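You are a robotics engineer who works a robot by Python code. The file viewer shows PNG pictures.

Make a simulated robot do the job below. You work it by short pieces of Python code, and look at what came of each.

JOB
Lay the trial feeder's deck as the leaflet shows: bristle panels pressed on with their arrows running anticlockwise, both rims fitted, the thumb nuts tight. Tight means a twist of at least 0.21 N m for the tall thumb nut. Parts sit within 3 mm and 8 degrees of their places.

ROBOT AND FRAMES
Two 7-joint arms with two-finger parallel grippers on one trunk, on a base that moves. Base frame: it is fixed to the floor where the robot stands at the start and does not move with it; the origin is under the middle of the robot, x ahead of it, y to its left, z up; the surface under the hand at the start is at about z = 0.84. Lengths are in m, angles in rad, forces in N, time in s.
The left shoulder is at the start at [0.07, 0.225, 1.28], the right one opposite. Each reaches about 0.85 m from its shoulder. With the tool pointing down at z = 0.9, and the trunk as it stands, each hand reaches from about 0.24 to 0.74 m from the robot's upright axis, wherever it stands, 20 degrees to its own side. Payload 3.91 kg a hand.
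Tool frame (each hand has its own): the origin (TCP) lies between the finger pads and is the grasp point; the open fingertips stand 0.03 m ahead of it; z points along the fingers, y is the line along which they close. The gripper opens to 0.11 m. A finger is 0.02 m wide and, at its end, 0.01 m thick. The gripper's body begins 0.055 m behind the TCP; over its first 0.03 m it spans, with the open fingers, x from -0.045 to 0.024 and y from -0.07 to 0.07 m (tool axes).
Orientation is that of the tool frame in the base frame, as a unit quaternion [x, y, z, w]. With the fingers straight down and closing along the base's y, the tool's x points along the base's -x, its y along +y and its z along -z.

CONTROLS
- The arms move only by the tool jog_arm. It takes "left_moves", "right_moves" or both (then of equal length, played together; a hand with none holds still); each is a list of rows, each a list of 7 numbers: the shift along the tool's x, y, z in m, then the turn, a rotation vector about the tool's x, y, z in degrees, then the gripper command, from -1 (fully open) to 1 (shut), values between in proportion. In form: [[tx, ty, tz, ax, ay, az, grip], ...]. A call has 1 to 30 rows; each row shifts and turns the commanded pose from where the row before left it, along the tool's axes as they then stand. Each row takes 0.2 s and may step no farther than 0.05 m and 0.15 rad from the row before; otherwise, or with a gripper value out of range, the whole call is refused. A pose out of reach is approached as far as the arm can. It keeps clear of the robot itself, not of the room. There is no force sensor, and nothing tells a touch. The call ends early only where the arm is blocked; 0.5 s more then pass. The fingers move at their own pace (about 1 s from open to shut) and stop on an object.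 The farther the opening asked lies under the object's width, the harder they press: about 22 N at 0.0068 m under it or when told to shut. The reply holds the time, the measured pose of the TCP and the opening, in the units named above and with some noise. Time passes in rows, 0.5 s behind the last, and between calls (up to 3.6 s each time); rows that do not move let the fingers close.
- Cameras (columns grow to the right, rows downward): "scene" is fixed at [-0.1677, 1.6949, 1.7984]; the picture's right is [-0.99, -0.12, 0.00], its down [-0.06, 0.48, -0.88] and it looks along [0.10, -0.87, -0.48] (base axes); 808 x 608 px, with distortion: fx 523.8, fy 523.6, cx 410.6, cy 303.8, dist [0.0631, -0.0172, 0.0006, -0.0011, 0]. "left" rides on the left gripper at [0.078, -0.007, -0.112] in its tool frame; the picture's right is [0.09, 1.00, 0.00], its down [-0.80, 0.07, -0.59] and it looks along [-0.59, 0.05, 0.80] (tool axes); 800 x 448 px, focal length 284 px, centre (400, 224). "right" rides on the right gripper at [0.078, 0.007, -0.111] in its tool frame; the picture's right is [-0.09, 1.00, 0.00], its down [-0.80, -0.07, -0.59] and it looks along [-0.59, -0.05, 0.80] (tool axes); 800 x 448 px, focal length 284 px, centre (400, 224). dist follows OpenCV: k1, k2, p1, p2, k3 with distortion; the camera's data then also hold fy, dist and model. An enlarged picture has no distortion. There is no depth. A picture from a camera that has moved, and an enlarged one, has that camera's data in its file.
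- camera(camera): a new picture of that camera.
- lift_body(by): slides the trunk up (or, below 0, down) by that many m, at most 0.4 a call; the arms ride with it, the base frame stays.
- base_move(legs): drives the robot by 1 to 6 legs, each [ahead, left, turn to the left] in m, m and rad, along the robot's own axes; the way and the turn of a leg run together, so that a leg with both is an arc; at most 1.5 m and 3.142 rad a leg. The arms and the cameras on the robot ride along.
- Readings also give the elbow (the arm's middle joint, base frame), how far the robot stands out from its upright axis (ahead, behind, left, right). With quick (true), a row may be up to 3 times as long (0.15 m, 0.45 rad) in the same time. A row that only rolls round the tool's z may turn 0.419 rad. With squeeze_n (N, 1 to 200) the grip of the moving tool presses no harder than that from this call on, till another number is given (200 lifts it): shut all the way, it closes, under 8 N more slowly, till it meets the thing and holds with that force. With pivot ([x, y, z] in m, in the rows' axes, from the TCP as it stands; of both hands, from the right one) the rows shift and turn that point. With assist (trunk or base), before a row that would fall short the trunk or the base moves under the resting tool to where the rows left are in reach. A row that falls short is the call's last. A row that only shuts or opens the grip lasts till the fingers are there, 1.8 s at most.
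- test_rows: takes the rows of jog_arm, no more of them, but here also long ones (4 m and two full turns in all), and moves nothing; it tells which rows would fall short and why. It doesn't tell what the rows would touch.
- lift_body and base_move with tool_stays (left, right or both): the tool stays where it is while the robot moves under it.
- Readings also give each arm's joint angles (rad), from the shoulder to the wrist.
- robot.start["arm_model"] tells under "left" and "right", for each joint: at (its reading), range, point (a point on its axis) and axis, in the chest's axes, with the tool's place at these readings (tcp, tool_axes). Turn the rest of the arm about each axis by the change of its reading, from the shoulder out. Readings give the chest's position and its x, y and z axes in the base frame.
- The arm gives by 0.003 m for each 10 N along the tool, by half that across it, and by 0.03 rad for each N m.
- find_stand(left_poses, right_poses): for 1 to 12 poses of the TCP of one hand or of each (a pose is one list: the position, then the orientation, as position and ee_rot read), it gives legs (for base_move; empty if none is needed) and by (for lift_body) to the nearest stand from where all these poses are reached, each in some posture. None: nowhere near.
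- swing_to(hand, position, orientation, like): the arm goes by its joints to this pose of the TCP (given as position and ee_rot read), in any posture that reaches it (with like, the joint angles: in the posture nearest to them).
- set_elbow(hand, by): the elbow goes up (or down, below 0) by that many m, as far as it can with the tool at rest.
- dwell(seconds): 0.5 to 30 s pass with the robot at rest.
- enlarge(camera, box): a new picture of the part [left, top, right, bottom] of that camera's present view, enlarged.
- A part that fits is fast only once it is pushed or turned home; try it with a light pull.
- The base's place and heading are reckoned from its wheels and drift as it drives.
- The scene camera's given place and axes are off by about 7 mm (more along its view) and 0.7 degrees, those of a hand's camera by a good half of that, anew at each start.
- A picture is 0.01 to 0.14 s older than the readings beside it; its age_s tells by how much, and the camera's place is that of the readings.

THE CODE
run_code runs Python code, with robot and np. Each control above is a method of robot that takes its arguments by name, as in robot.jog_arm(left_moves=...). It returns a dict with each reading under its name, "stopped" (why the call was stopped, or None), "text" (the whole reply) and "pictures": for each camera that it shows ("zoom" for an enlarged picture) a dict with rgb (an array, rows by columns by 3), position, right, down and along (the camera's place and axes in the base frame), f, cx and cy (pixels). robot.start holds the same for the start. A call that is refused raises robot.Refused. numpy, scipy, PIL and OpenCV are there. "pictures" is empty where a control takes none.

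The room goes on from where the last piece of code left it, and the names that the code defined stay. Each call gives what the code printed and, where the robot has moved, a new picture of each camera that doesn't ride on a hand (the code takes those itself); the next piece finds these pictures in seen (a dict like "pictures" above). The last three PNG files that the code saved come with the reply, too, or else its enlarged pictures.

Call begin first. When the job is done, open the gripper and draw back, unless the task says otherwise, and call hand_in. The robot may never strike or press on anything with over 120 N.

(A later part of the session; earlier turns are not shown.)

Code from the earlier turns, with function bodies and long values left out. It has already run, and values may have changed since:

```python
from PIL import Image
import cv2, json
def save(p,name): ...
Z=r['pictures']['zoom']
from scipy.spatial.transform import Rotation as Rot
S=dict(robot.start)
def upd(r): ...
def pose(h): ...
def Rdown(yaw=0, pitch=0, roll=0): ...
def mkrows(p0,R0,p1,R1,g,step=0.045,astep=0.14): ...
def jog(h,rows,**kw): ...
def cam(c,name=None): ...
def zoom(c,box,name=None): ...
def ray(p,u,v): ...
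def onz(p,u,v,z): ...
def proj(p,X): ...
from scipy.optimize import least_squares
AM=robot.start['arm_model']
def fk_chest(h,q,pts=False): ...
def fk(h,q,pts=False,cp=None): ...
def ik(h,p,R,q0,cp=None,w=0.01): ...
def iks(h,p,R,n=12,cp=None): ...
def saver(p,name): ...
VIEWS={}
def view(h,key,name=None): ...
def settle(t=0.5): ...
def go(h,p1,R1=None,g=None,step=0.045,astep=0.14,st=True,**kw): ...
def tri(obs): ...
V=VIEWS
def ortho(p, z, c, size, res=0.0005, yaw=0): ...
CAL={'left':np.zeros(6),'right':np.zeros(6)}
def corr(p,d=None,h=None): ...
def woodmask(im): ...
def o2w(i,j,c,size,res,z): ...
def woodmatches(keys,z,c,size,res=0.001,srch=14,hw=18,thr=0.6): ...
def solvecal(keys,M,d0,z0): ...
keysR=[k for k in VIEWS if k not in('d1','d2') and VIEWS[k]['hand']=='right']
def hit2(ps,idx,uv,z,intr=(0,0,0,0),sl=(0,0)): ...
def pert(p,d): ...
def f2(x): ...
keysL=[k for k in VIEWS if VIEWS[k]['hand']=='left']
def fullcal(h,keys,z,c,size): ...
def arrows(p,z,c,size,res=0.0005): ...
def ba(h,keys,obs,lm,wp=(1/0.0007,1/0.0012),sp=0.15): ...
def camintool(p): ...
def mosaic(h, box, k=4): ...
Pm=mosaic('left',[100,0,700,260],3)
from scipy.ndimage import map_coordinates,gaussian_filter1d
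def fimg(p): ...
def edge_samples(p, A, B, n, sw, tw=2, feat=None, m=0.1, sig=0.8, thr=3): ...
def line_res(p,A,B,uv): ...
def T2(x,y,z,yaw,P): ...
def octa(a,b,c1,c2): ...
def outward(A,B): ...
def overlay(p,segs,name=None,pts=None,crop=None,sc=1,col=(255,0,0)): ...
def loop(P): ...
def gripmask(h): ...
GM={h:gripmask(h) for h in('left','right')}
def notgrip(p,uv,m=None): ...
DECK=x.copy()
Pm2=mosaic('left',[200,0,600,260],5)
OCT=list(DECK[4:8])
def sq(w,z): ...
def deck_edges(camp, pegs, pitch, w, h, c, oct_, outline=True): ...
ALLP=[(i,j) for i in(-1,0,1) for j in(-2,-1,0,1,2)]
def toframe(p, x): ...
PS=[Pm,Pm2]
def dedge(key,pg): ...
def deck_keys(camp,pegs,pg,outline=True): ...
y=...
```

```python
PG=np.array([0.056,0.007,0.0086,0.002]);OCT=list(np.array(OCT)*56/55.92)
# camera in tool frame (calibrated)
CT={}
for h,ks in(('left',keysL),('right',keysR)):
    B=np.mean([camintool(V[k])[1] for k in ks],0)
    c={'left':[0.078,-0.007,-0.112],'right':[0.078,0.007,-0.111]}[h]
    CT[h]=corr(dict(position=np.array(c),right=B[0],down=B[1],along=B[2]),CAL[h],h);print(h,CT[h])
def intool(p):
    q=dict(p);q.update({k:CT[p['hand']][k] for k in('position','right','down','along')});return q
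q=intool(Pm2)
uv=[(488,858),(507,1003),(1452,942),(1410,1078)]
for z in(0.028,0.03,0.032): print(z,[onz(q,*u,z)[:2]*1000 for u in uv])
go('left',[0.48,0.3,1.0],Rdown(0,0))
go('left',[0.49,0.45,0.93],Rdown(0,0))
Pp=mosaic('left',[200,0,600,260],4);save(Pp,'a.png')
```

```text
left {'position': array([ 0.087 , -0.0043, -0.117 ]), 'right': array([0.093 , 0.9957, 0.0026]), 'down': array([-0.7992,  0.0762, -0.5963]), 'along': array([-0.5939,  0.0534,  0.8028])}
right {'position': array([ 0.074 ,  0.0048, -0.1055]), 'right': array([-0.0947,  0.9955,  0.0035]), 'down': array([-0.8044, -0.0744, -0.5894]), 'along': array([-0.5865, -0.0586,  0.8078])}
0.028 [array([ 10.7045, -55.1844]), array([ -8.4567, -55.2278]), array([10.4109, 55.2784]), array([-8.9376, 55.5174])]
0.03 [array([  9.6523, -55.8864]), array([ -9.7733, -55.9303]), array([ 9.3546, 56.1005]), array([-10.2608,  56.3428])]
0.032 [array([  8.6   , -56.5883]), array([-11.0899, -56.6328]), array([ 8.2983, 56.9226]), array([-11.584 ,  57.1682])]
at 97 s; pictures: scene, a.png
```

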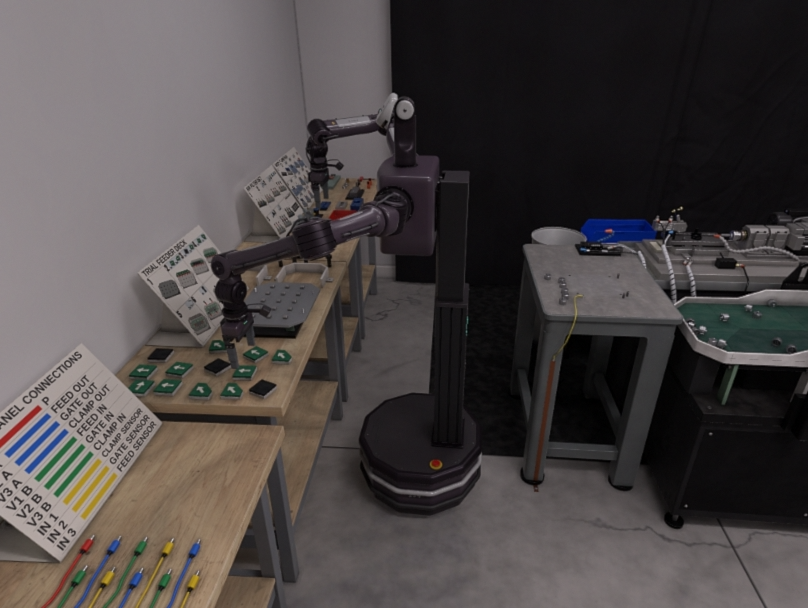

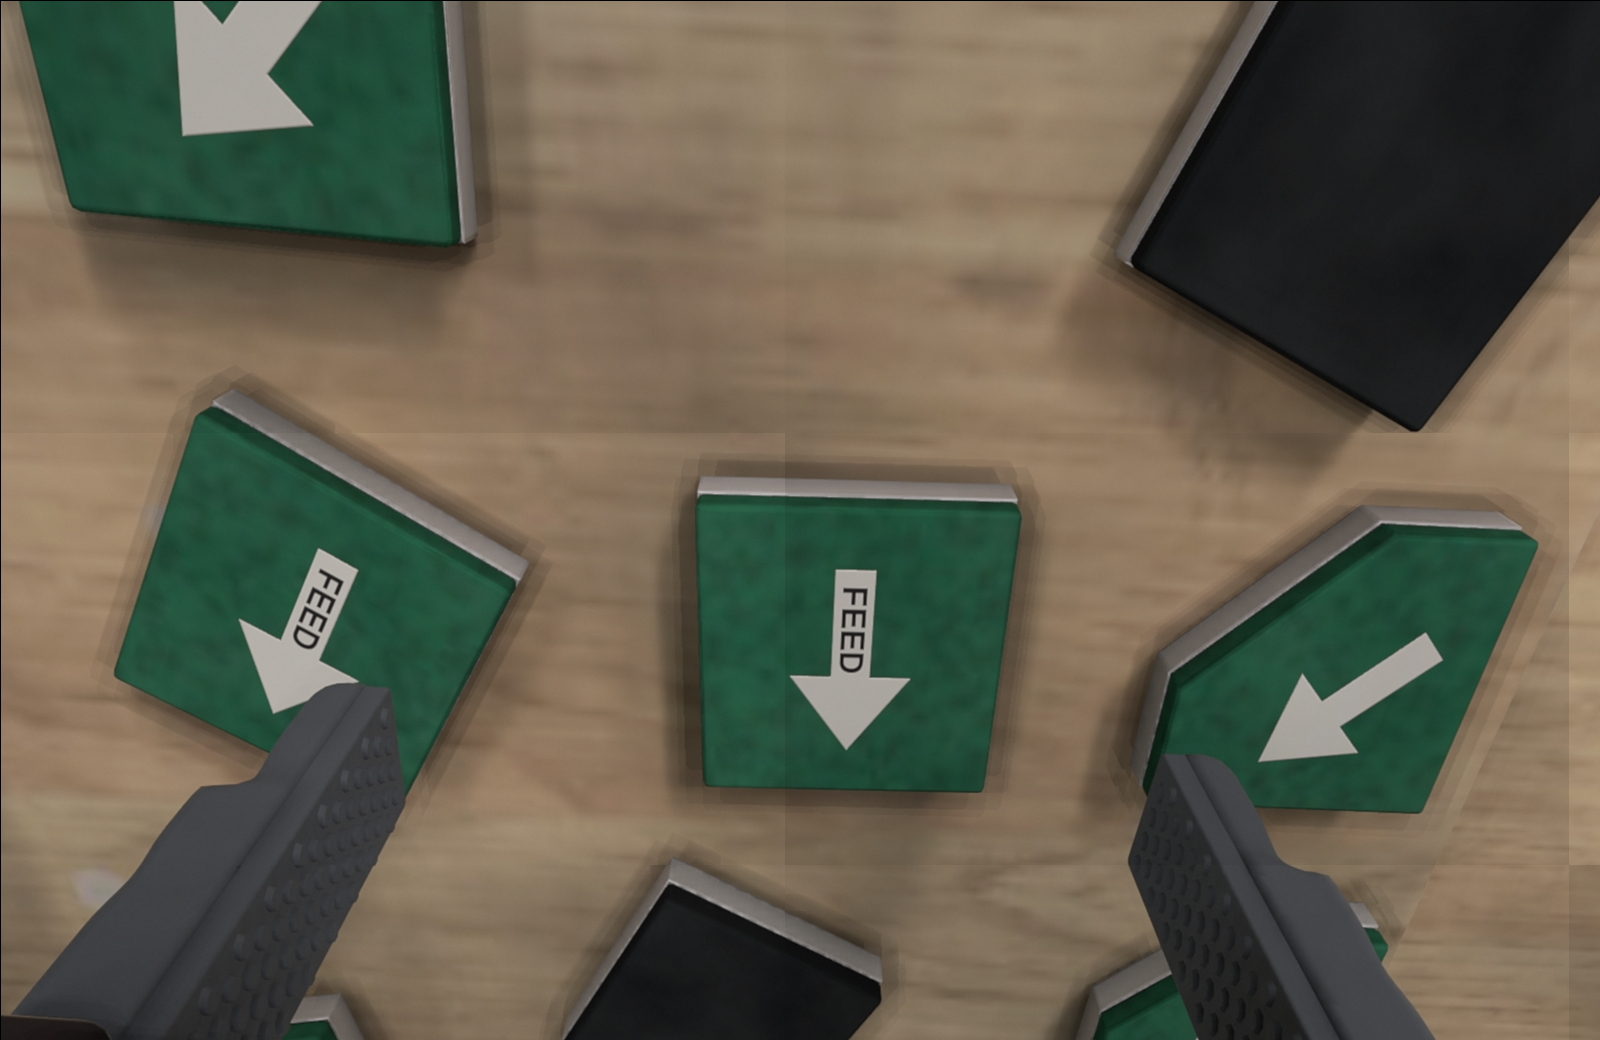

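```python
zt=0.8586
pts={'tl':(696,512),'tr':(1021,518),'br':(983,793),'bl':(704,786),'a0':(836,570),'a1':(877,571),'a2':(869,677),'a3':(910,679),'tip':(846,750),'a4':(790,676),'a5':(831,677)}
W={k:onz(Pp,*v,zt) for k,v in pts.items()}
c=np.mean([W[k] for k in('tl','tr','br','bl')],0);d=W['tip']-(W['a0']+W['a1'])/2;yw=np.arctan2(d[1],d[0]);print(c,np.degrees(yw))
for k in W: print(k,Rot.from_euler('z',-yw).apply(W[k]-c)*1000)
# near face heights
Rz=Rot.from_euler('z',yw)
for hgt in(0,0.004,0.005,0.006,0.007,0.015,0.016,0.017,0.018,0.019): print(hgt,proj(Pp,c+Rz.apply([-0.0275,0,-hgt])))
print(Pp['rgb'][470:525,857])
pts={'A':(1538,545),'B':(1422,813),'C':(1392,540),'D':(1180,682),'a0':(1426,632),'a1':(1443,660),'a2':(1340,725),'a3':(1359,753),'tip':(1258,762),'a4':(1303,673),'a5':(1321,701)}
W={k:onz(Pp,*v,zt) for k,v in pts.items()}
d=W['B']-W['A'];yw=np.arctan2(d[1],d[0]);print(np.degrees(yw))
for k in W: print(k,Rot.from_euler('z',-yw).apply(W[k]-W['B'])*1000+[27.5,27.5,0])
Image.fromarray(ortho(Pp,zt,(0.49,0.46),(0.27,0.09),0.00015)).save('a.png')
```

```text
[0.4904 0.4621 0.8586] 3.881847922205773
tl [-26.3645 -27.2712   0.    ]
tr [-26.9165  27.0834   0.    ]
br [26.6346 27.3142  0.    ]
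bl [ 26.6463 -27.1264   0.    ]
a0 [-17.1212  -3.4475   0.    ]
a1 [-17.1472   3.6155   0.    ]
a2 [2.696 3.5   0.   ]
a3 [ 2.8757 11.0111  0.    ]
tip [17.9058  0.084   0.    ]
a4 [  2.9153 -10.9166   0.    ]
a5 [ 2.8968 -3.4316  0.    ]
0 [859.55   509.8418]
0.004 [858.6195 502.3447]
0.005 [858.3917 500.5096]
0.006 [858.1658 498.6897]
0.007 [857.9417 496.8848]
0.015 [856.2141 482.9662]
0.016 [856.0059 481.2889]
0.017 [855.7994 479.6248]
0.018 [855.5944 477.9739]
0.019 [855.3911 476.3361]
[[102  86  70]
 [101  85  69]
 [100  84  68]
 [ 98  83  67]
 [ 98  82  67]
 [ 98  82  67]
 [ 97  81  66]
 [ 97  82  66]
 [ 94  80  66]
 [ 95  84  73]
 [110 102  95]
 [120 114 109]
 [121 115 112]
 [124 117 114]
 [126 119 116]
 [129 122 118]
 [131 124 120]
 [131 123 120]
 [134 126 122]
 [135 127 122]
 [138 130 125]
 [139 132 126]
 [139 131 125]
 [142 135 130]
 [149 143 138]
 [146 142 139]
 [147 145 142]
 [120 123 119]
 [ 65  79  69]
 [ 33  59  44]
 [ 29  62  44]
 [ 28  63  44]
 [ 28  63  44]
 [ 28  64  45]
 [ 29  66  47]
 [ 30  69  48]
 [ 31  72  51]
 [ 33  77  55]
 [ 37  85  62]
 [ 36  86  63]
 [ 35  86  63]
 [ 35  86  63]
 [ 34  85  61]
 [ 31  82  59]
 [ 29  79  56]
 [ 28  76  54]
 [ 27  73  52]
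 [ 27  73  53]
 [ 27  73  52]
 [ 28  74  53]
 [ 29  74  53]
 [ 28  73  52]
 [ 30  73  53]
 [ 30  73  53]
 [ 30  73  53]]
3.0020734452733135
A [-26.0484  27.5      0.    ]
B [27.5 27.5  0. ]
C [-25.8053   2.5122   0.    ]
D [  1.7021 -26.9681   0.    ]
a0 [-9.8226 14.3265  0.    ]
a1 [-4.6847 19.361   0.    ]
a2 [9.0701 5.0636 0.    ]
a3 [14.787  10.6032  0.    ]
tip [17.5777 -8.0378  0.    ]
a4 [-1.0549 -5.072   0.    ]
a5 [ 4.3379 -0.0438  0.    ]
at 97 s; pictures: a.png
```

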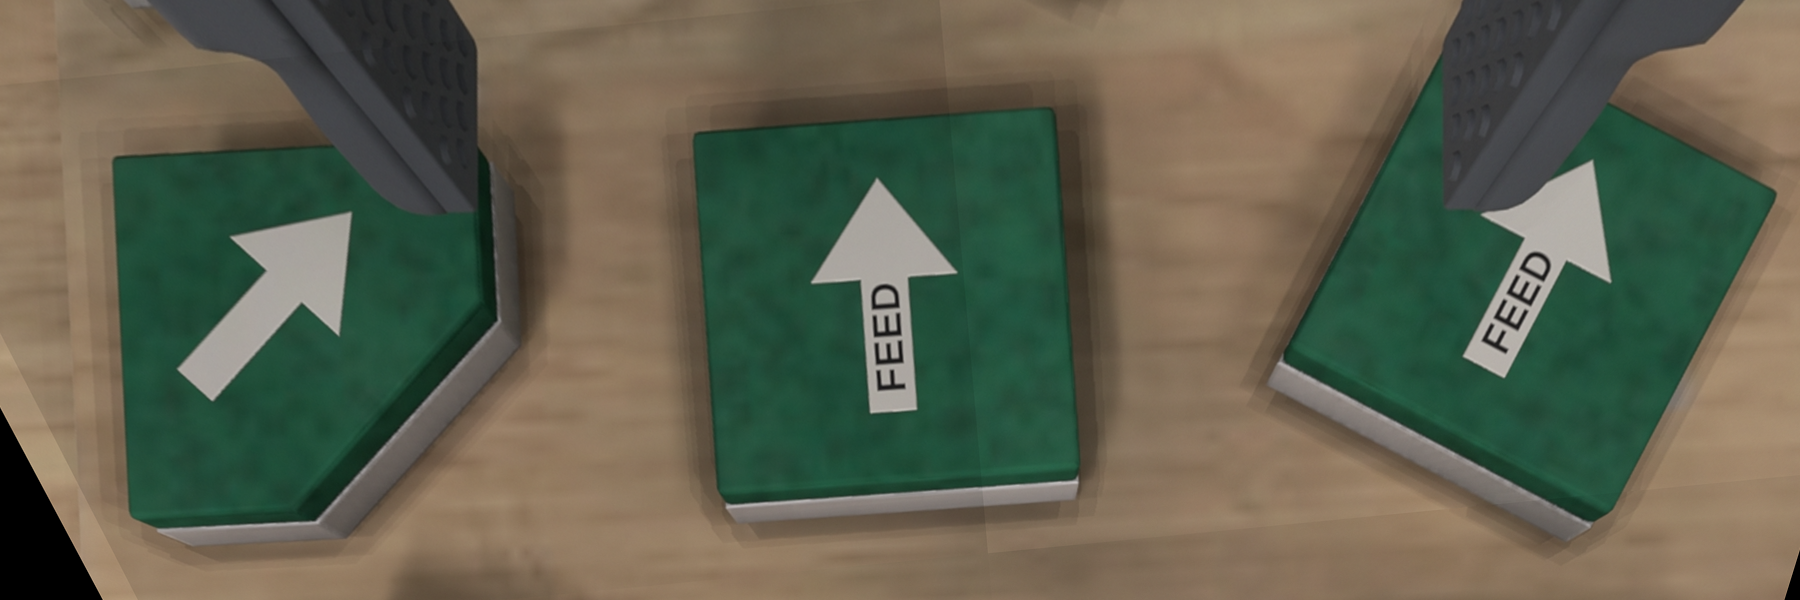

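```python
PV=[Pp]
for yw,c in((-90,(0.49,0.47)),(-180,(0.5,0.47)),(-45,(0.46,0.52))):
    go('left',[*c,0.94],Rdown(yw));PV.append(mosaic('left',[220,0,600,230],4));print(S['left_joint angles'])
go('left',[0.49,0.45,1.0],Rdown(0))
# params: ag,aw,t1,H,cg,cw, arrow(tail,neck,tip,hs,hh), corner arrow offset
PM=np.array([27.0,27.5,6.5,17,1.5,1.5,-17.5,2.5,17.5,3.5,11,5,0])/1000
def poly(kind,a,c,z):
    if kind=='c': return np.array([[a,-a,z],[a,a,z],[-a,a,z],[-a,c,z],[c,-a,z]])
    return sq(a,z)
def arrowpoly(kind,m):
    t,n,tip,hs,hh,off,al=m[6:13]
    P=np.array([[t,-hs,0],[n,-hs,0],[n,-hh,0],[tip,0,0],[n,hh,0],[n,hs,0],[t,hs,0]])
    if kind=='c': P=Rot.from_euler('z',-45,degrees=True).apply(P+[al,0,0])+[off,off,0]
    return P
def pedge(kind,key,m):
    lv,j=key
    if lv=='t': return loop(poly(kind,m[0],m[4],-0.0003))[j]
    if lv=='m': return loop(poly(kind,m[0],m[4],-m[2]))[j]
    if lv=='b': return loop(poly(kind,m[1],m[5],-m[3]))[j]
    return loop(arrowpoly(kind,m))[j]
def pkeys(kind,camp,m,bottom=True):
    K=[]
    for j in range(5 if kind=='c' else 4):
        A,B=pedge(kind,('t',j),m);d=(camp-A)@outward(A,B)/camp[2]
        if d<-0.12: K.append(('t',j))
        elif d>0.15:
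            K.append(('m',j))
            if bottom: K.append(('b',j))
    if kind!='k': K+=[('a',j) for j in range(7)]
    return K
def pobs(q,kind,m,swmm,mask=None,bottom=True):
    ob=[];pxmm=q['f']/np.linalg.norm(q['position'])/1000;sw=max(2,int(swmm*pxmm))
    for key in pkeys(kind,q['position'],m,bottom):
        A,B=pedge(kind,key,m);n=max(2,int(np.linalg.norm(B-A)/0.004))
        if key[0]=='b': ft=lambda v,s:np.abs(gaussian_filter1d(v[...,2],s,axis=1,order=1))*(v[...,2]>0.75*v[...,1].clip(1))*(v[...,0]>0.9*v[...,1])*(v[...,0]>50)
        else: ft=None
        e=edge_samples(q,A,B,n,sw if key[0]!='b' else min(sw,max(2,int(0.8*pxmm))),thr=2,m=0.12,sig=1.0,feat=None)
        if len(e): e=e[notgrip(q,e,mask)]
        if len(e)>0: ob.append((key,e))
    return ob
items=[('s',[0.4904,0.4621,0.8586,np.radians(3.9)]),('c',[0.4865,0.5515,0.8586,np.radians(3)]),('s',[0.494,0.365,0.8586,np.radians(-28)])]
for p in PV: fimg(p)
y=np.r_[PM,np.concatenate([np.array(i[1])[[0,1,3]] for i in items]),np.zeros(6*len(PV))]
def unpack(y):
    m=y[:13];X=[[*y[13+3*i:15+3*i],0.8586,y[15+3*i]] for i in range(3)];D=y[22:].reshape(-1,6)
    return m,X,[pert(p,D[i]) for i,p in enumerate(PV)]
for sw in(3,2,1,0.6,0.6):
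    m,X,Q=unpack(y)
    OB=[(n,i,pobs(toframe(Q[n],X[i]),items[i][0],m,sw)) for n in range(len(PV)) for i in range(3)]
    def f(y):
        m,X,Q=unpack(y);r=[]
        for n,i,ob in OB:
            q=toframe(Q[n],X[i]);r+=[line_res(q,*pedge(items[i][0],k,m),e[:,:2])/0.5 for k,e in ob]
        return np.concatenate(r+[(y[22:].reshape(-1,6)*([1400]*3+[800]*3)).ravel(),(m-PM)/0.002])
    s=least_squares(f,y,loss='soft_l1' if sw>1 else 'cauchy',x_scale=0.001,max_nfev=12);y=s.x;print(y[:22]*1000,np.median(np.abs(s.fun))*0.5)
print(y[22:].reshape(-1,6)*1000)
m,X,Q=unpack(y)
def pan_segs(kind,x,q,m):
    qq=toframe(q,x);R=Rot.from_euler('z',x[3])
    if len(x)>4: R=R*Rot.from_rotvec([x[4],x[5],0])
    return [tuple(R.apply(P)+x[:3] for P in pedge(kind,k,m)) for k in pkeys(kind,qq['position'],m)]
for n,nm in((0,'a'),(3,'b')): overlay(Q[n],sum([pan_segs(items[i][0],np.array(X[i]),Q[n],m) for i in range(3)],[]),nm+'.png')
```

```text
[1.801, 1.131, -2.171, 1.393, -1.196, 0.159, 0.264]
[1.801, 1.086, -2.185, 1.346, -1.192, 0.187, -1.307]
[1.663, 1.269, -1.946, 1.34, -1.292, 0.096, 0.867]
[  27.1056   27.2693    6.9101   16.3793    2.5463    3.0045  -17.016     2.9497   18.0529    3.4393   11.0857    4.0815   -0.1114  490.3495  462.4131
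   68.717   486.1313  550.1472   52.0835  494.9906  365.0264 -488.2855] 0.3570989378820127
[  27.1047   27.4197    6.9453   15.7794    2.526     2.7586  -17.0547    2.9268   18.0466    3.4352   11.0939    4.0771   -0.0585  490.2164  462.312
   70.3597  486.0149  550.0964   48.7416  494.9299  365.0284 -482.8984] 0.2332345113018377
[  27.1085   27.5169    6.963    15.5449    2.5421    2.6957  -17.07      2.9033   18.0565    3.5456   11.1159    4.0448   -0.0469  490.0777  462.2929
   69.8499  485.9084  550.1006   48.44    494.739   365.0224 -482.5103] 0.18165567727927487
[  27.1127   27.5415    6.9718   15.4789    2.536     2.6596  -17.0804    2.9033   18.0419    3.5471   11.1091    4.026    -0.0428  490.0753  462.3061
   70.0054  485.8868  550.0995   49.4778  494.7657  365.0128 -482.0963] 0.18327562163471123
[  27.1125   27.5399    6.9724   15.4835    2.5361    2.6733  -17.0809    2.9031   18.0412    3.5469   11.1083    4.0257   -0.0423  490.0764  462.3064
   70.0048  485.8879  550.0995   49.4267  494.7672  365.0144 -482.1146] 0.1841058764710255
[[-0.1377 -0.0462 -0.4995  2.6755 -2.002   0.8587]
 [ 0.3012  0.2981  1.0785  0.2223 -0.3081 -0.9097]
 [ 0.1778  0.0609 -0.5827 -1.3004  9.7258 -1.5068]
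 [-1.3895 -0.3233  0.039   3.2229  0.0354  0.7783]]
at 110 s; pictures: scene, a.png, b.png
```

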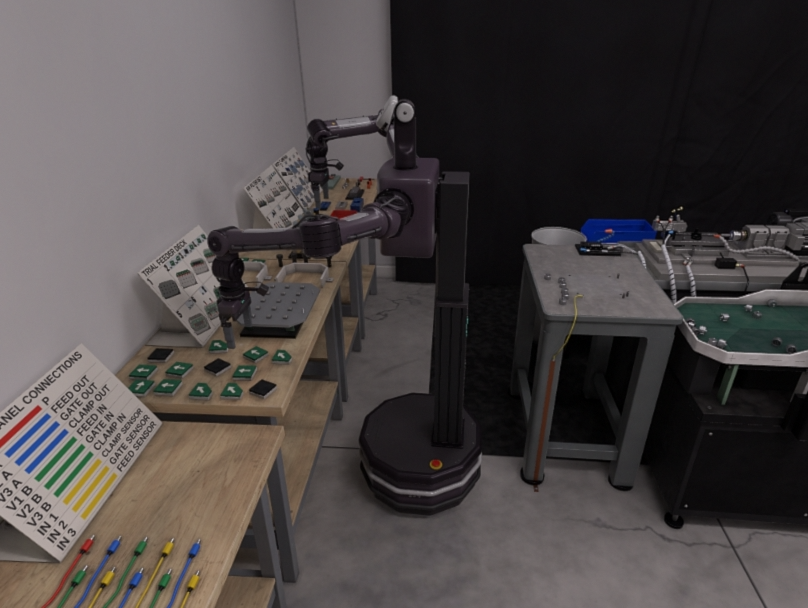

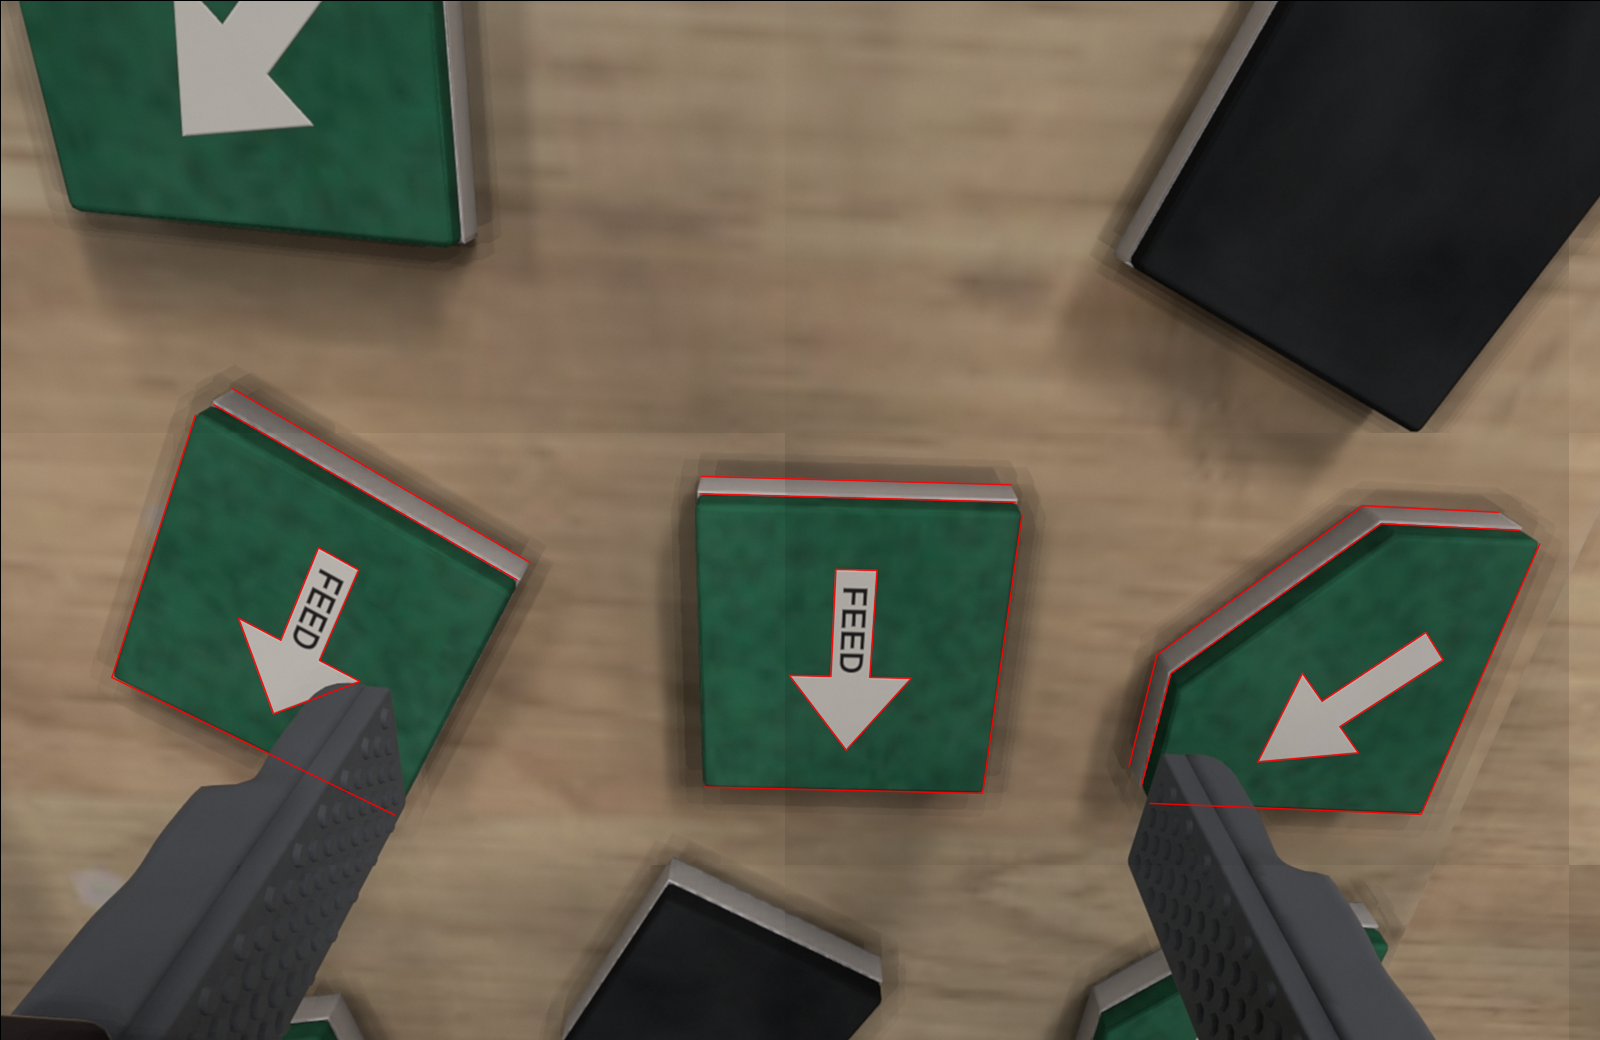

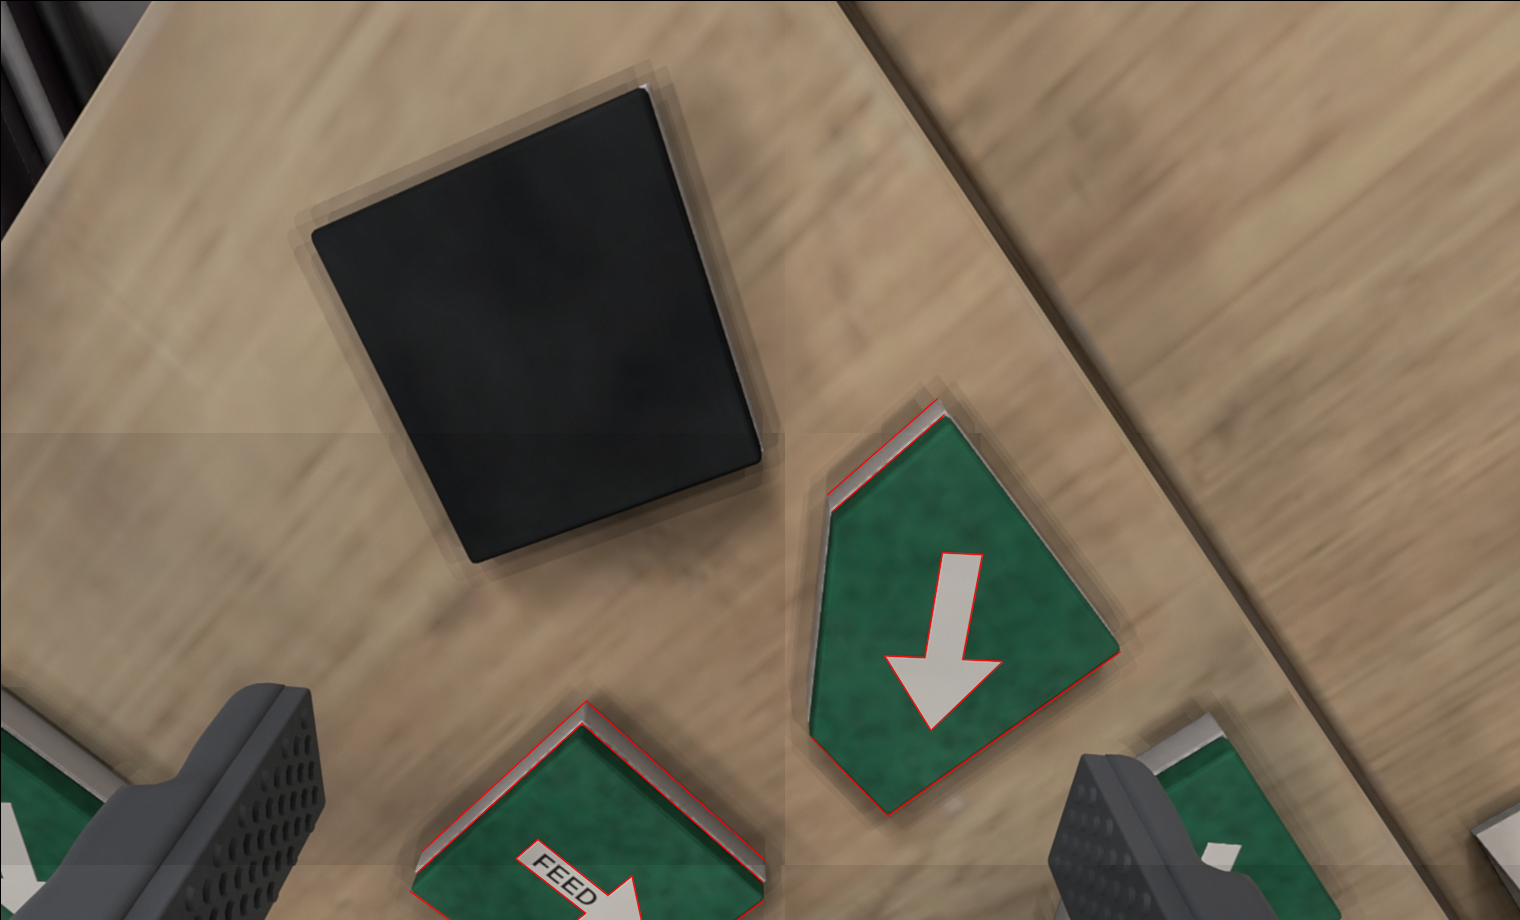

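```python
PM=np.array([27.05,27.5,7.0,15.6,2.53,2.67,-17.0,3.0,18.0,3.5,11.05,4.0,0])/1000
ZP=0.859
c=(0.62,0.12);size=(1.1,0.66)
acc=None
def orthomask(p,z,c,size,res):
    q=dict(p);q['rgb']=np.repeat((1-GM[p['hand']])[...,None]*255,3,2).astype(np.uint8);q.pop('fl',None);return ortho(q,z,c,size,res)[...,0]>250
out=np.zeros((int(round(size[1]/0.0007)),int(round(size[0]/0.0007)),3),np.uint8)
for k in('e0','e8','e6','f1','f9','l0','f0','c0','e9','d3'):
    p=corr(V[k]);im=ortho(p,0.85,c,size,0.0007);m=orthomask(p,0.85,c,size,0.0007)
    H,W=m.shape;jj,ii=np.meshgrid(np.arange(W),np.arange(H));X=c[0]-(ii-(H-1)/2)*0.0007;Y=c[1]-(jj-(W-1)/2)*0.0007
    d=np.hypot(X-p['position'][0],Y-p['position'][1])/(p['position'][2]-0.85);d[~m]=9
    if acc is None: acc=np.full(d.shape,5.0)
    u=d<acc;out[u]=im[u];acc[u]=d[u]
for x in np.arange(0.3,0.96,0.1):
    i=int((c[0]-x)/0.0007+(H-1)/2);cv2.line(out,(0,i),(W,i),(255,255,0),1);cv2.putText(out,'%.1f'%x,(2,i-3),0,0.5,(255,255,0))
for y in np.arange(-0.4,0.66,0.1):
    j=int((c[1]-y)/0.0007+(W-1)/2);cv2.line(out,(j,0),(j,H),(255,255,0),1);cv2.putText(out,'%.1f'%y,(j+2,14),0,0.5,(255,255,0))
Image.fromarray(out).save('a.png')
z=zoom('scene',[220,330,500,560],'b.png')
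for nm,uv,zz in(('leg foot',(355,241),0),('leg foot2',(330,241),0),('base front',(402,350),0.05)): print(nm,onz(z,*uv,zz))
```

```text
leg foot [ 0.4147 -0.2993  0.    ]
leg foot2 [ 0.4616 -0.2938  0.    ]
base front [0.2587 0.011  0.05  ]
at 110 s; pictures: a.png, b.png
```

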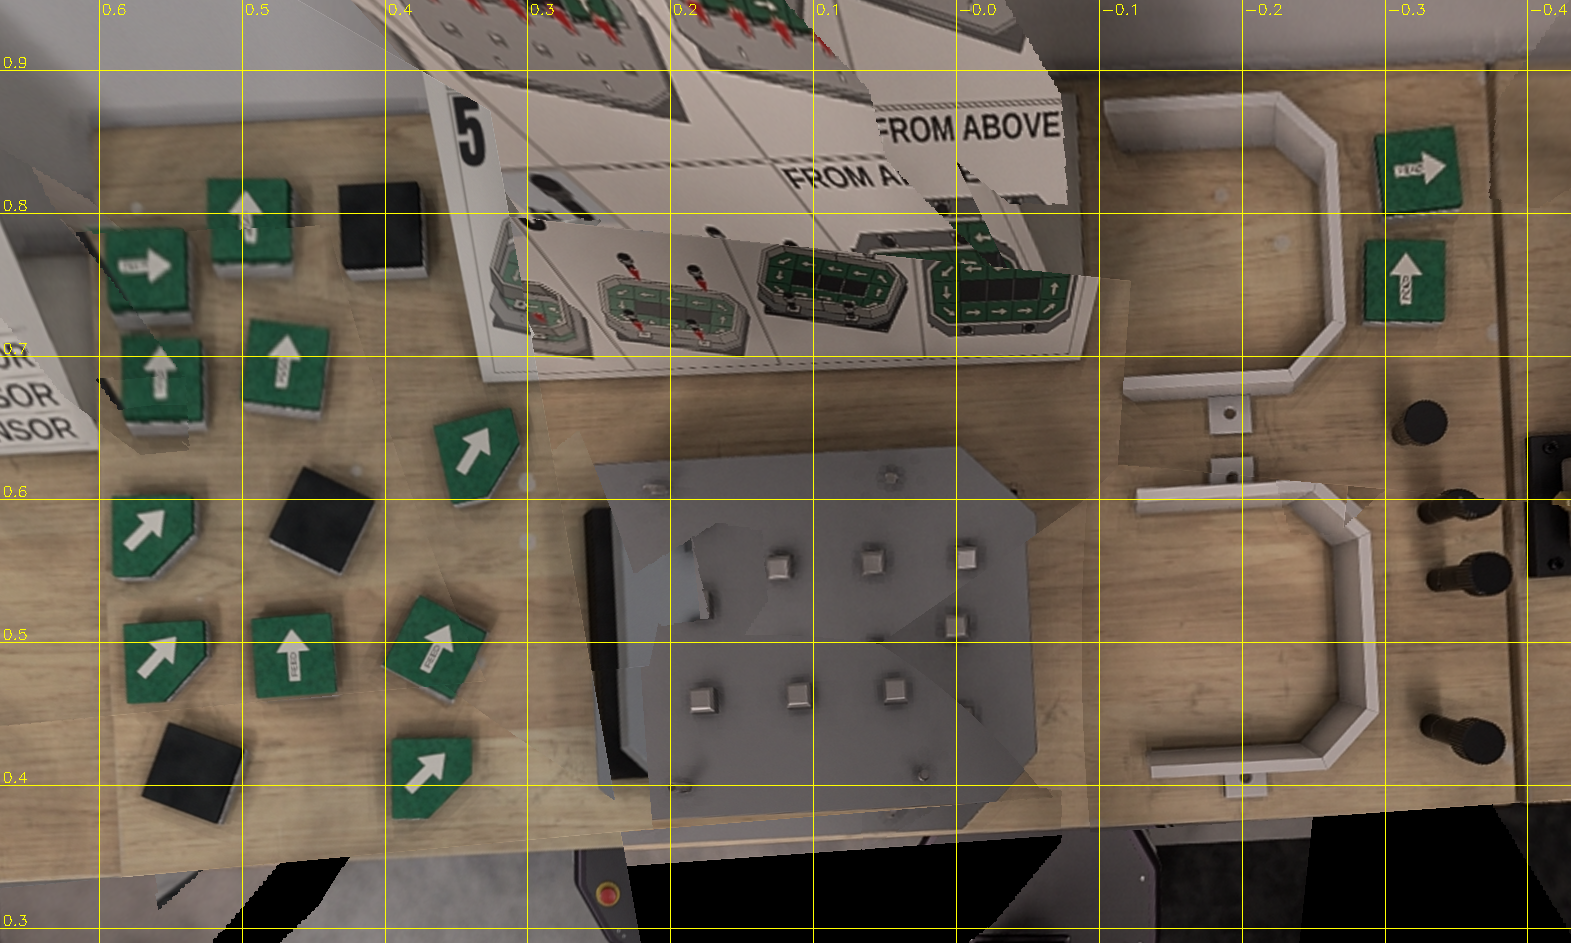

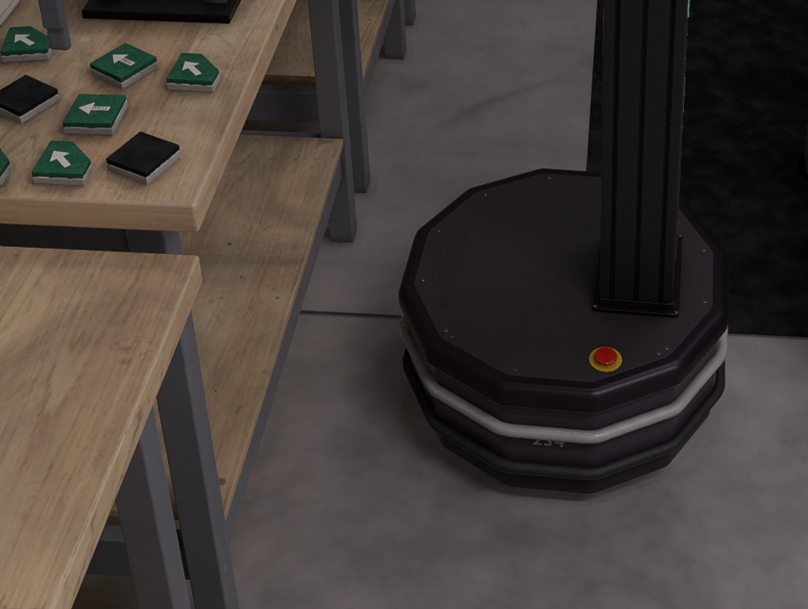

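```python
p,R=pose('left');tp=[0.36,0.16,1.0];tR=Rdown(-10,25)
print(robot.test_rows(left_moves=mkrows(p,R,tp,tR,-1))['text'])
go('left',tp,tR);P=view('left','g0');saver(zoom('left',[200,0,600,224]),'a.png')
go('left',[0.56,0.44,1.08],Rdown(0,25));view('left','g1','b.png')
go('left',[0.58,0.34,1.1],Rdown(10,25));view('left','g2')
go('left',[0.52,0.55,1.1],Rdown(-10,25));view('left','g3')
Image.fromarray(np.vstack([cv2.resize(V[k]['rgb'],None,fx=2,fy=2)[:620] for k in('g1','g2','g3')])).save('b.png')
```

```text
every row is in reach
at 120 s; pictures: scene, a.png, b.png
```

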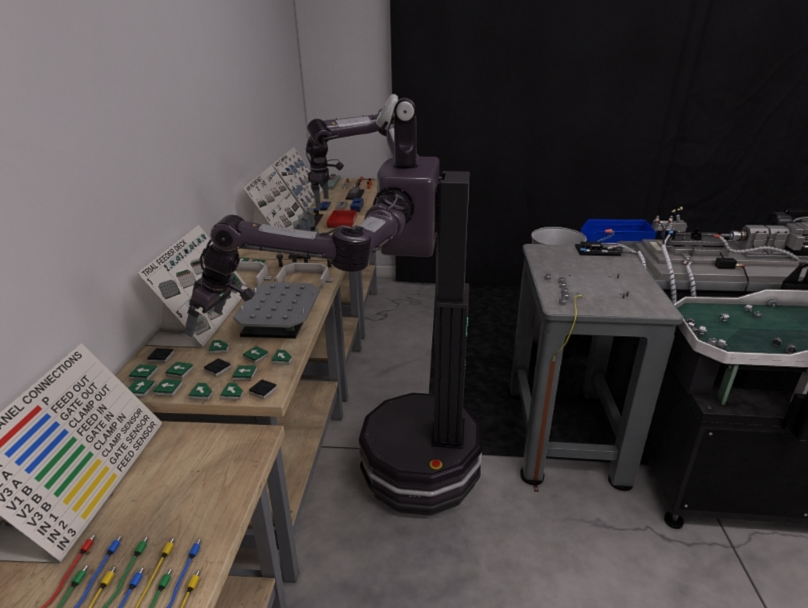

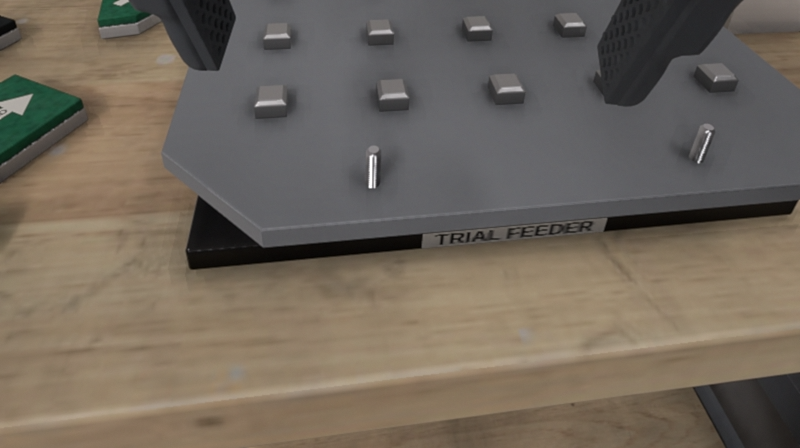

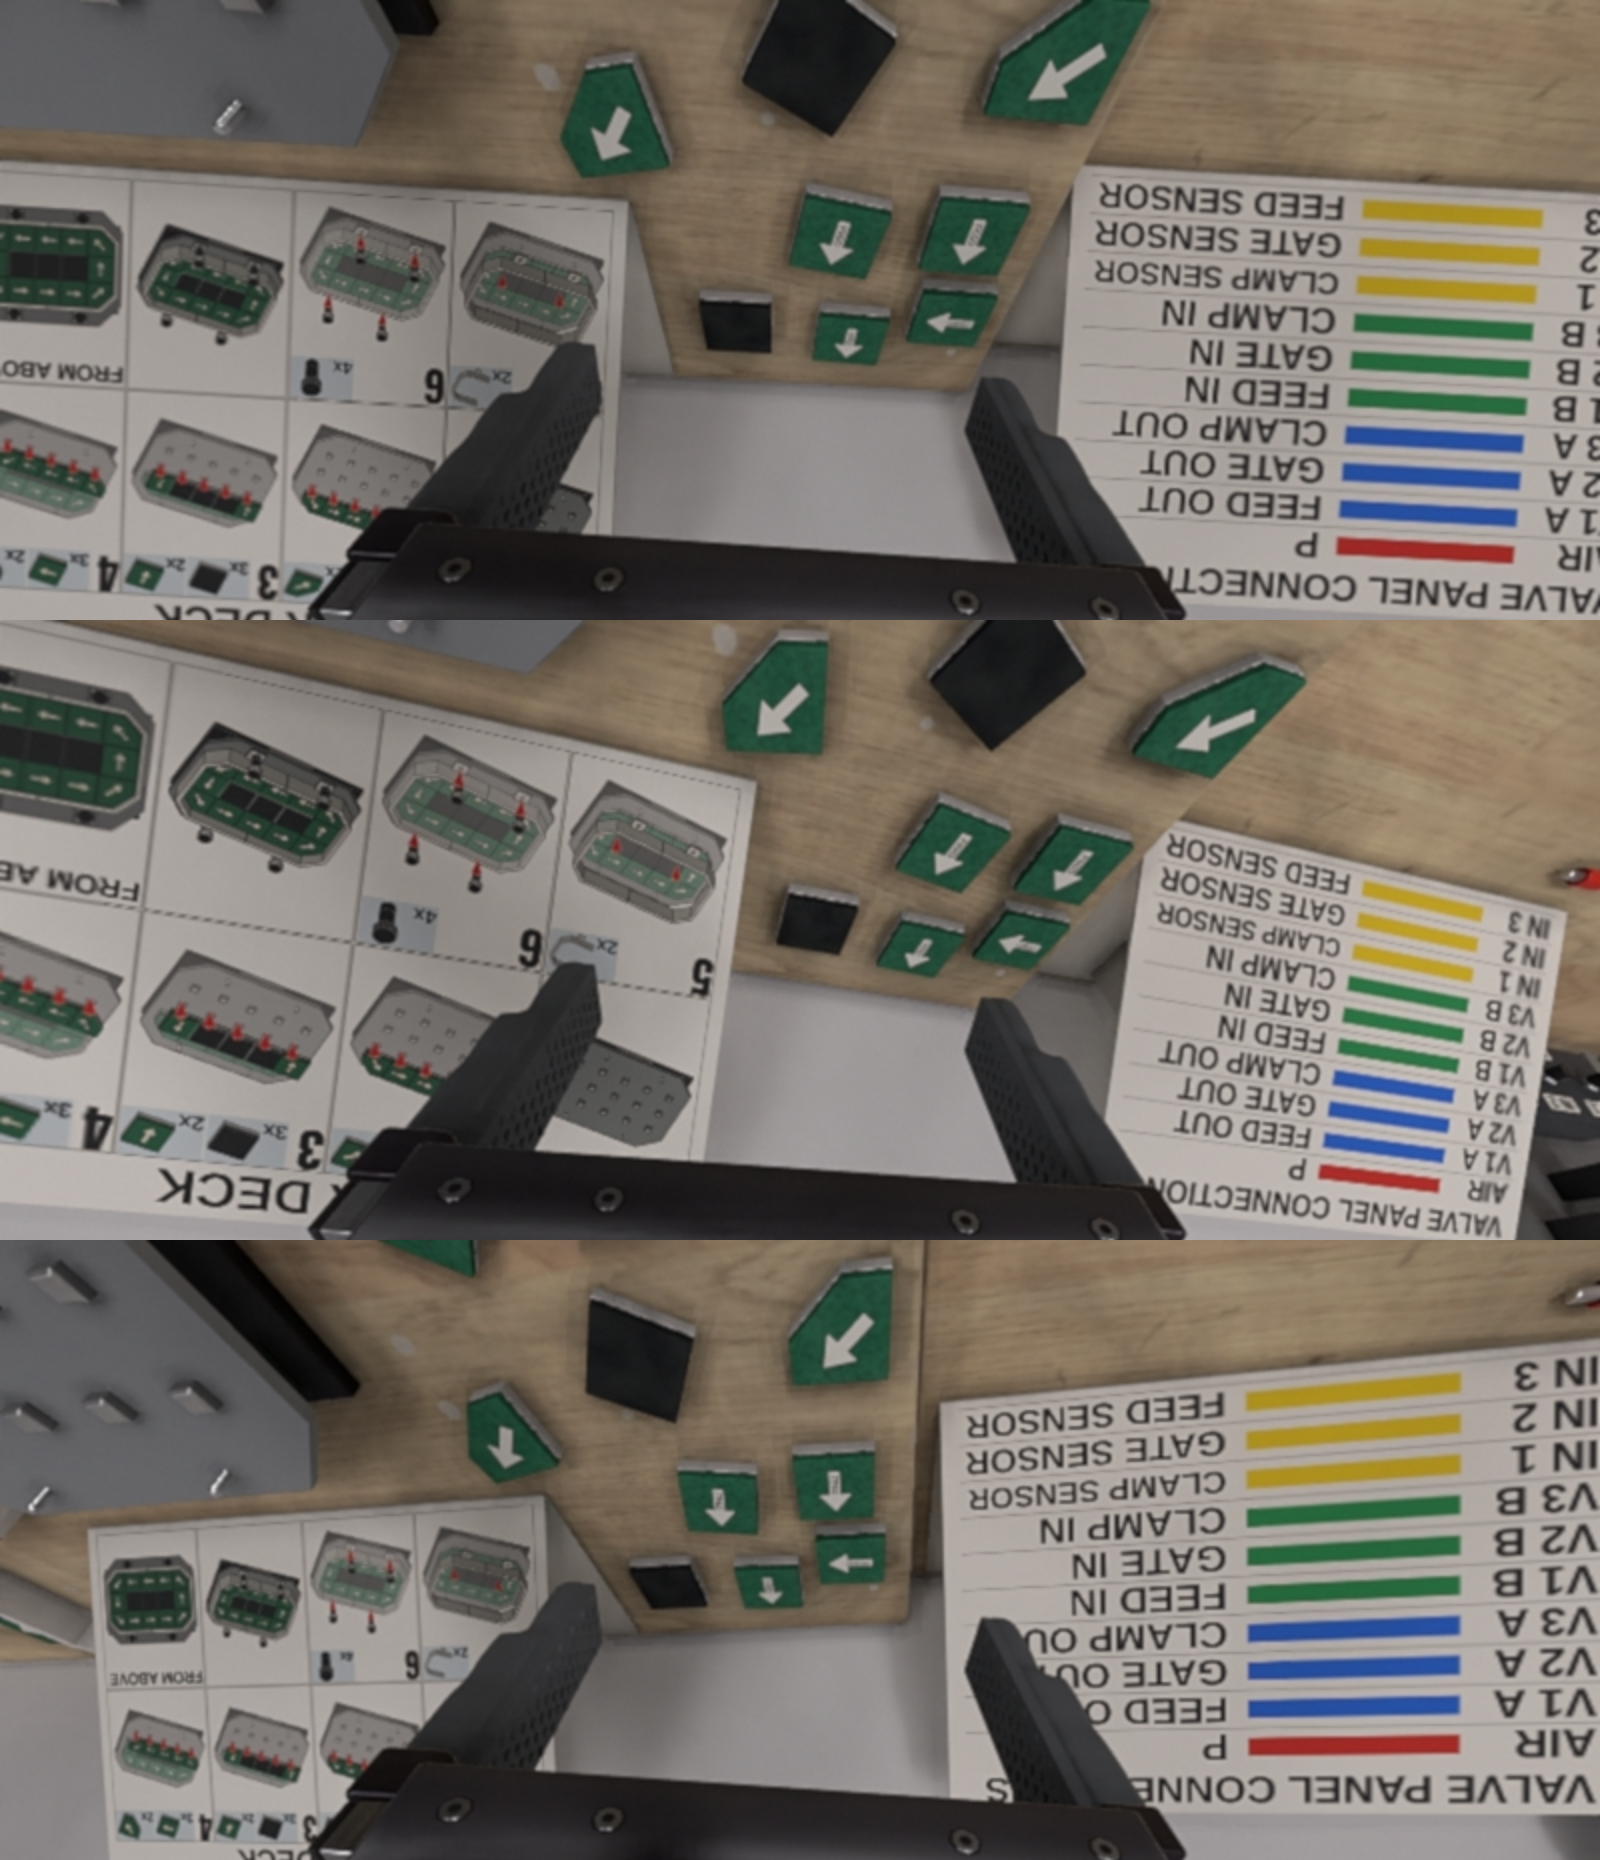

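```python
g1,g2,g3=[corr(V[k]) for k in('g1','g2','g3')]
def t3(a,b,c): return tri([(g1,a[0]/2,a[1]/2),(g2,b[0]/2,(b[1]-620)/2),(g3,c[0]/2,(c[1]-1240)/2)])
A1=t3((630,201),(757,780),(546,1496));A2=t3((265,578),(305,1140),(265,1822));B1=t3((1075,167),(1150,815),(940,1402));B2=t3((1306,545),(1277,1164),(1213,1748))
for v in(A1,A2,B1,B2):print(v)
print('back corner',onz(g1,968/2,392/2,0.843),onz(g3,908/2,380/2,0.843),onz(g1,675/2,377/2,0.843))
def onplane(p,u,v,P0,n):
    d=ray(p,u,v);return p['position']+d*((P0-p['position'])@n)/(d@n)
ey=np.array([-np.sin(0.048),np.cos(0.048),0])
nA=np.cross(ey,A2[0]-A1[0]);nB=np.cross(ey,B2[0]-B1[0])
print(onplane(g2,705/2,(1160-620)/2,A1[0],nA),onplane(g2,200/2,(1225-620)/2,A1[0],nA),onplane(g3,950/2,(1798-1240)/2,B1[0],nB),onplane(g3,1300/2,(1814-1240)/2,B1[0],nB))
def ik_st(h,p,R,st,q0=None):
    bx,by,th,dz=st;Rb=Rot.from_euler('z',th,degrees=True)
    pl=Rb.inv().apply(np.array(p)-[bx,by,0])-[0.014,0.009,1.275+dz];Rl=Rb.inv()*R
    rg=np.array(AM[h]['range']);mid=rg.mean(1);hw=(rg[:,1]-rg[:,0])/2
    def f(q):
        pp,RR=fk_chest(h,q);return np.r_[(pp-pl)*10,(RR[:,2]-Rl.as_matrix()[:,2])*3,0.01*((q-mid)/hw)[:6]**3,q[6]*1e-3]
    s=least_squares(f,q0 if q0 is not None else [1.8,0.8,-2.1,1.3,-1.2,0.3,0],bounds=(rg[:,0],rg[:,1]),max_nfev=40);q=s.x
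    return q,np.linalg.norm(s.fun[:6]),np.min(np.minimum(q-rg[:,0],rg[:,1]-q)[:6])
T=[(0.787,0.491,0.883),(0.787,0.491,1.0),(0.756,0.565,0.883),(0.756,0.565,1.0),(0.408,0.53,0.883),(0.404,0.368,0.883),(0.404,0.368,1.0),(0.565,-0.01,0.93),(0.455,-0.013,0.93),(0.455,-0.013,1.0),(0.445,0.21,0.93),(0.445,0.21,1.0)]
for st in[(0.05,0.2,-45,0),(0.05,0.25,-30,0),(0.05,0.3,-30,0),(0.05,0.25,-45,0),(0.05,0.25,-30,-0.07),(0.05,0.2,-30,-0.07),(0.05,0.15,0,0)]:
    print(st,[round(o[2],2) if o[1]<0.01 else 'X' for o in [ik_st('left',p,Rdown(0),st) for p in T]])
```

```text
(array([0.6866, 0.3317, 0.8425]), [array([0.6, 0.2]), array([-0.2,  0.8]), array([-0.6, -0.7])])
(array([0.7653, 0.1483, 1.0784]), [array([-11.4,  -0.3]), array([ 6.1, -1. ]), array([4.7, 1. ])])
(array([0.6693, 0.6293, 0.7846]), [array([ 0.5, -0.4]), array([-0.2, -0.3]), array([-0.1,  0.7])])
(array([0.8068, 0.8299, 0.9966]), [array([-4.3, -0.9]), array([2.6, 1.7]), array([ 1.1, -1.1])])
back corner [0.8645 0.6149 0.843 ] [0.861  0.6183 0.843 ] [0.8793 0.3383 0.843 ]
[0.7539 0.3335 1.0699] [0.7795 0.112  1.1205] [0.8385 0.6409 1.0291] [0.8333 0.8898 1.0389]
(0.05, 0.2, -45, 0) [np.float64(0.31), np.float64(0.0), np.float64(0.38), np.float64(0.2), np.float64(0.2), np.float64(0.03), 'X', np.float64(0.31), np.float64(0.31), np.float64(0.32), np.float64(0.08), 'X']
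(0.05, 0.25, -30, 0) [np.float64(0.29), np.float64(0.12), np.float64(0.28), np.float64(0.06), np.float64(0.18), np.float64(0.12), 'X', np.float64(0.3), np.float64(0.35), np.float64(0.37), np.float64(0.3), np.float64(0.25)]
(0.05, 0.3, -30, 0) [np.float64(0.29), np.float64(0.14), np.float64(0.28), np.float64(0.08), np.float64(0.13), np.float64(0.17), 'X', np.float64(0.18), np.float64(0.25), np.float64(0.26), np.float64(0.34), np.float64(0.33)]
(0.05, 0.25, -45, 0) [np.float64(0.29), np.float64(0.0), np.float64(0.37), np.float64(0.2), np.float64(0.19), np.float64(0.01), 'X', np.float64(0.32), np.float64(0.35), np.float64(0.35), np.float64(0.16), np.float64(0.05)]
(0.05, 0.25, -30, -0.07) [np.float64(0.19), np.float64(0.03), np.float64(0.15), np.float64(0.0), np.float64(0.04), 'X', 'X', np.float64(0.32), np.float64(0.37), np.float64(0.37), np.float64(0.25), np.float64(0.21)]
(0.05, 0.2, -30, -0.07) [np.float64(0.18), np.float64(0.01), np.float64(0.15), np.float64(0.0), np.float64(0.13), 'X', 'X', np.float64(0.33), np.float64(0.29), np.float64(0.38), np.float64(0.14), np.float64(0.1)]
(0.05, 0.15, 0, 0) ['X', 'X', 'X', 'X', np.float64(0.26), np.float64(0.29), np.float64(0.2), 'X', np.float64(0.03), np.float64(0.05), np.float64(0.35), np.float64(0.38)]
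at 120 s; pictures: none, as the robot has not moved
```

```python
b=onplane(Z,307,397,A1[0],ey);t_=onplane(Z,126,182,A1[0],ey);print(b,t_,A1[0]+t_-b)
print(onplane(g3,556/2,(1770-1240)/2,A1[0],ey))
Zs=zoom('scene',[0,330,200,570],'a.png')
print(onplane(g2,1105/2,(1120-620)/2,B1[0],ey),onplane(g1,1058/2,400/2,B1[0],ey))
```

```text
[0.6799 0.3313 0.8362] [0.8252 0.3383 1.1023] [0.8319 0.3386 1.1086]
[0.7902 0.3366 1.0263]
[0.786  0.6349 0.9892] [0.7536 0.6333 0.9227]
at 120 s; pictures: a.png
```

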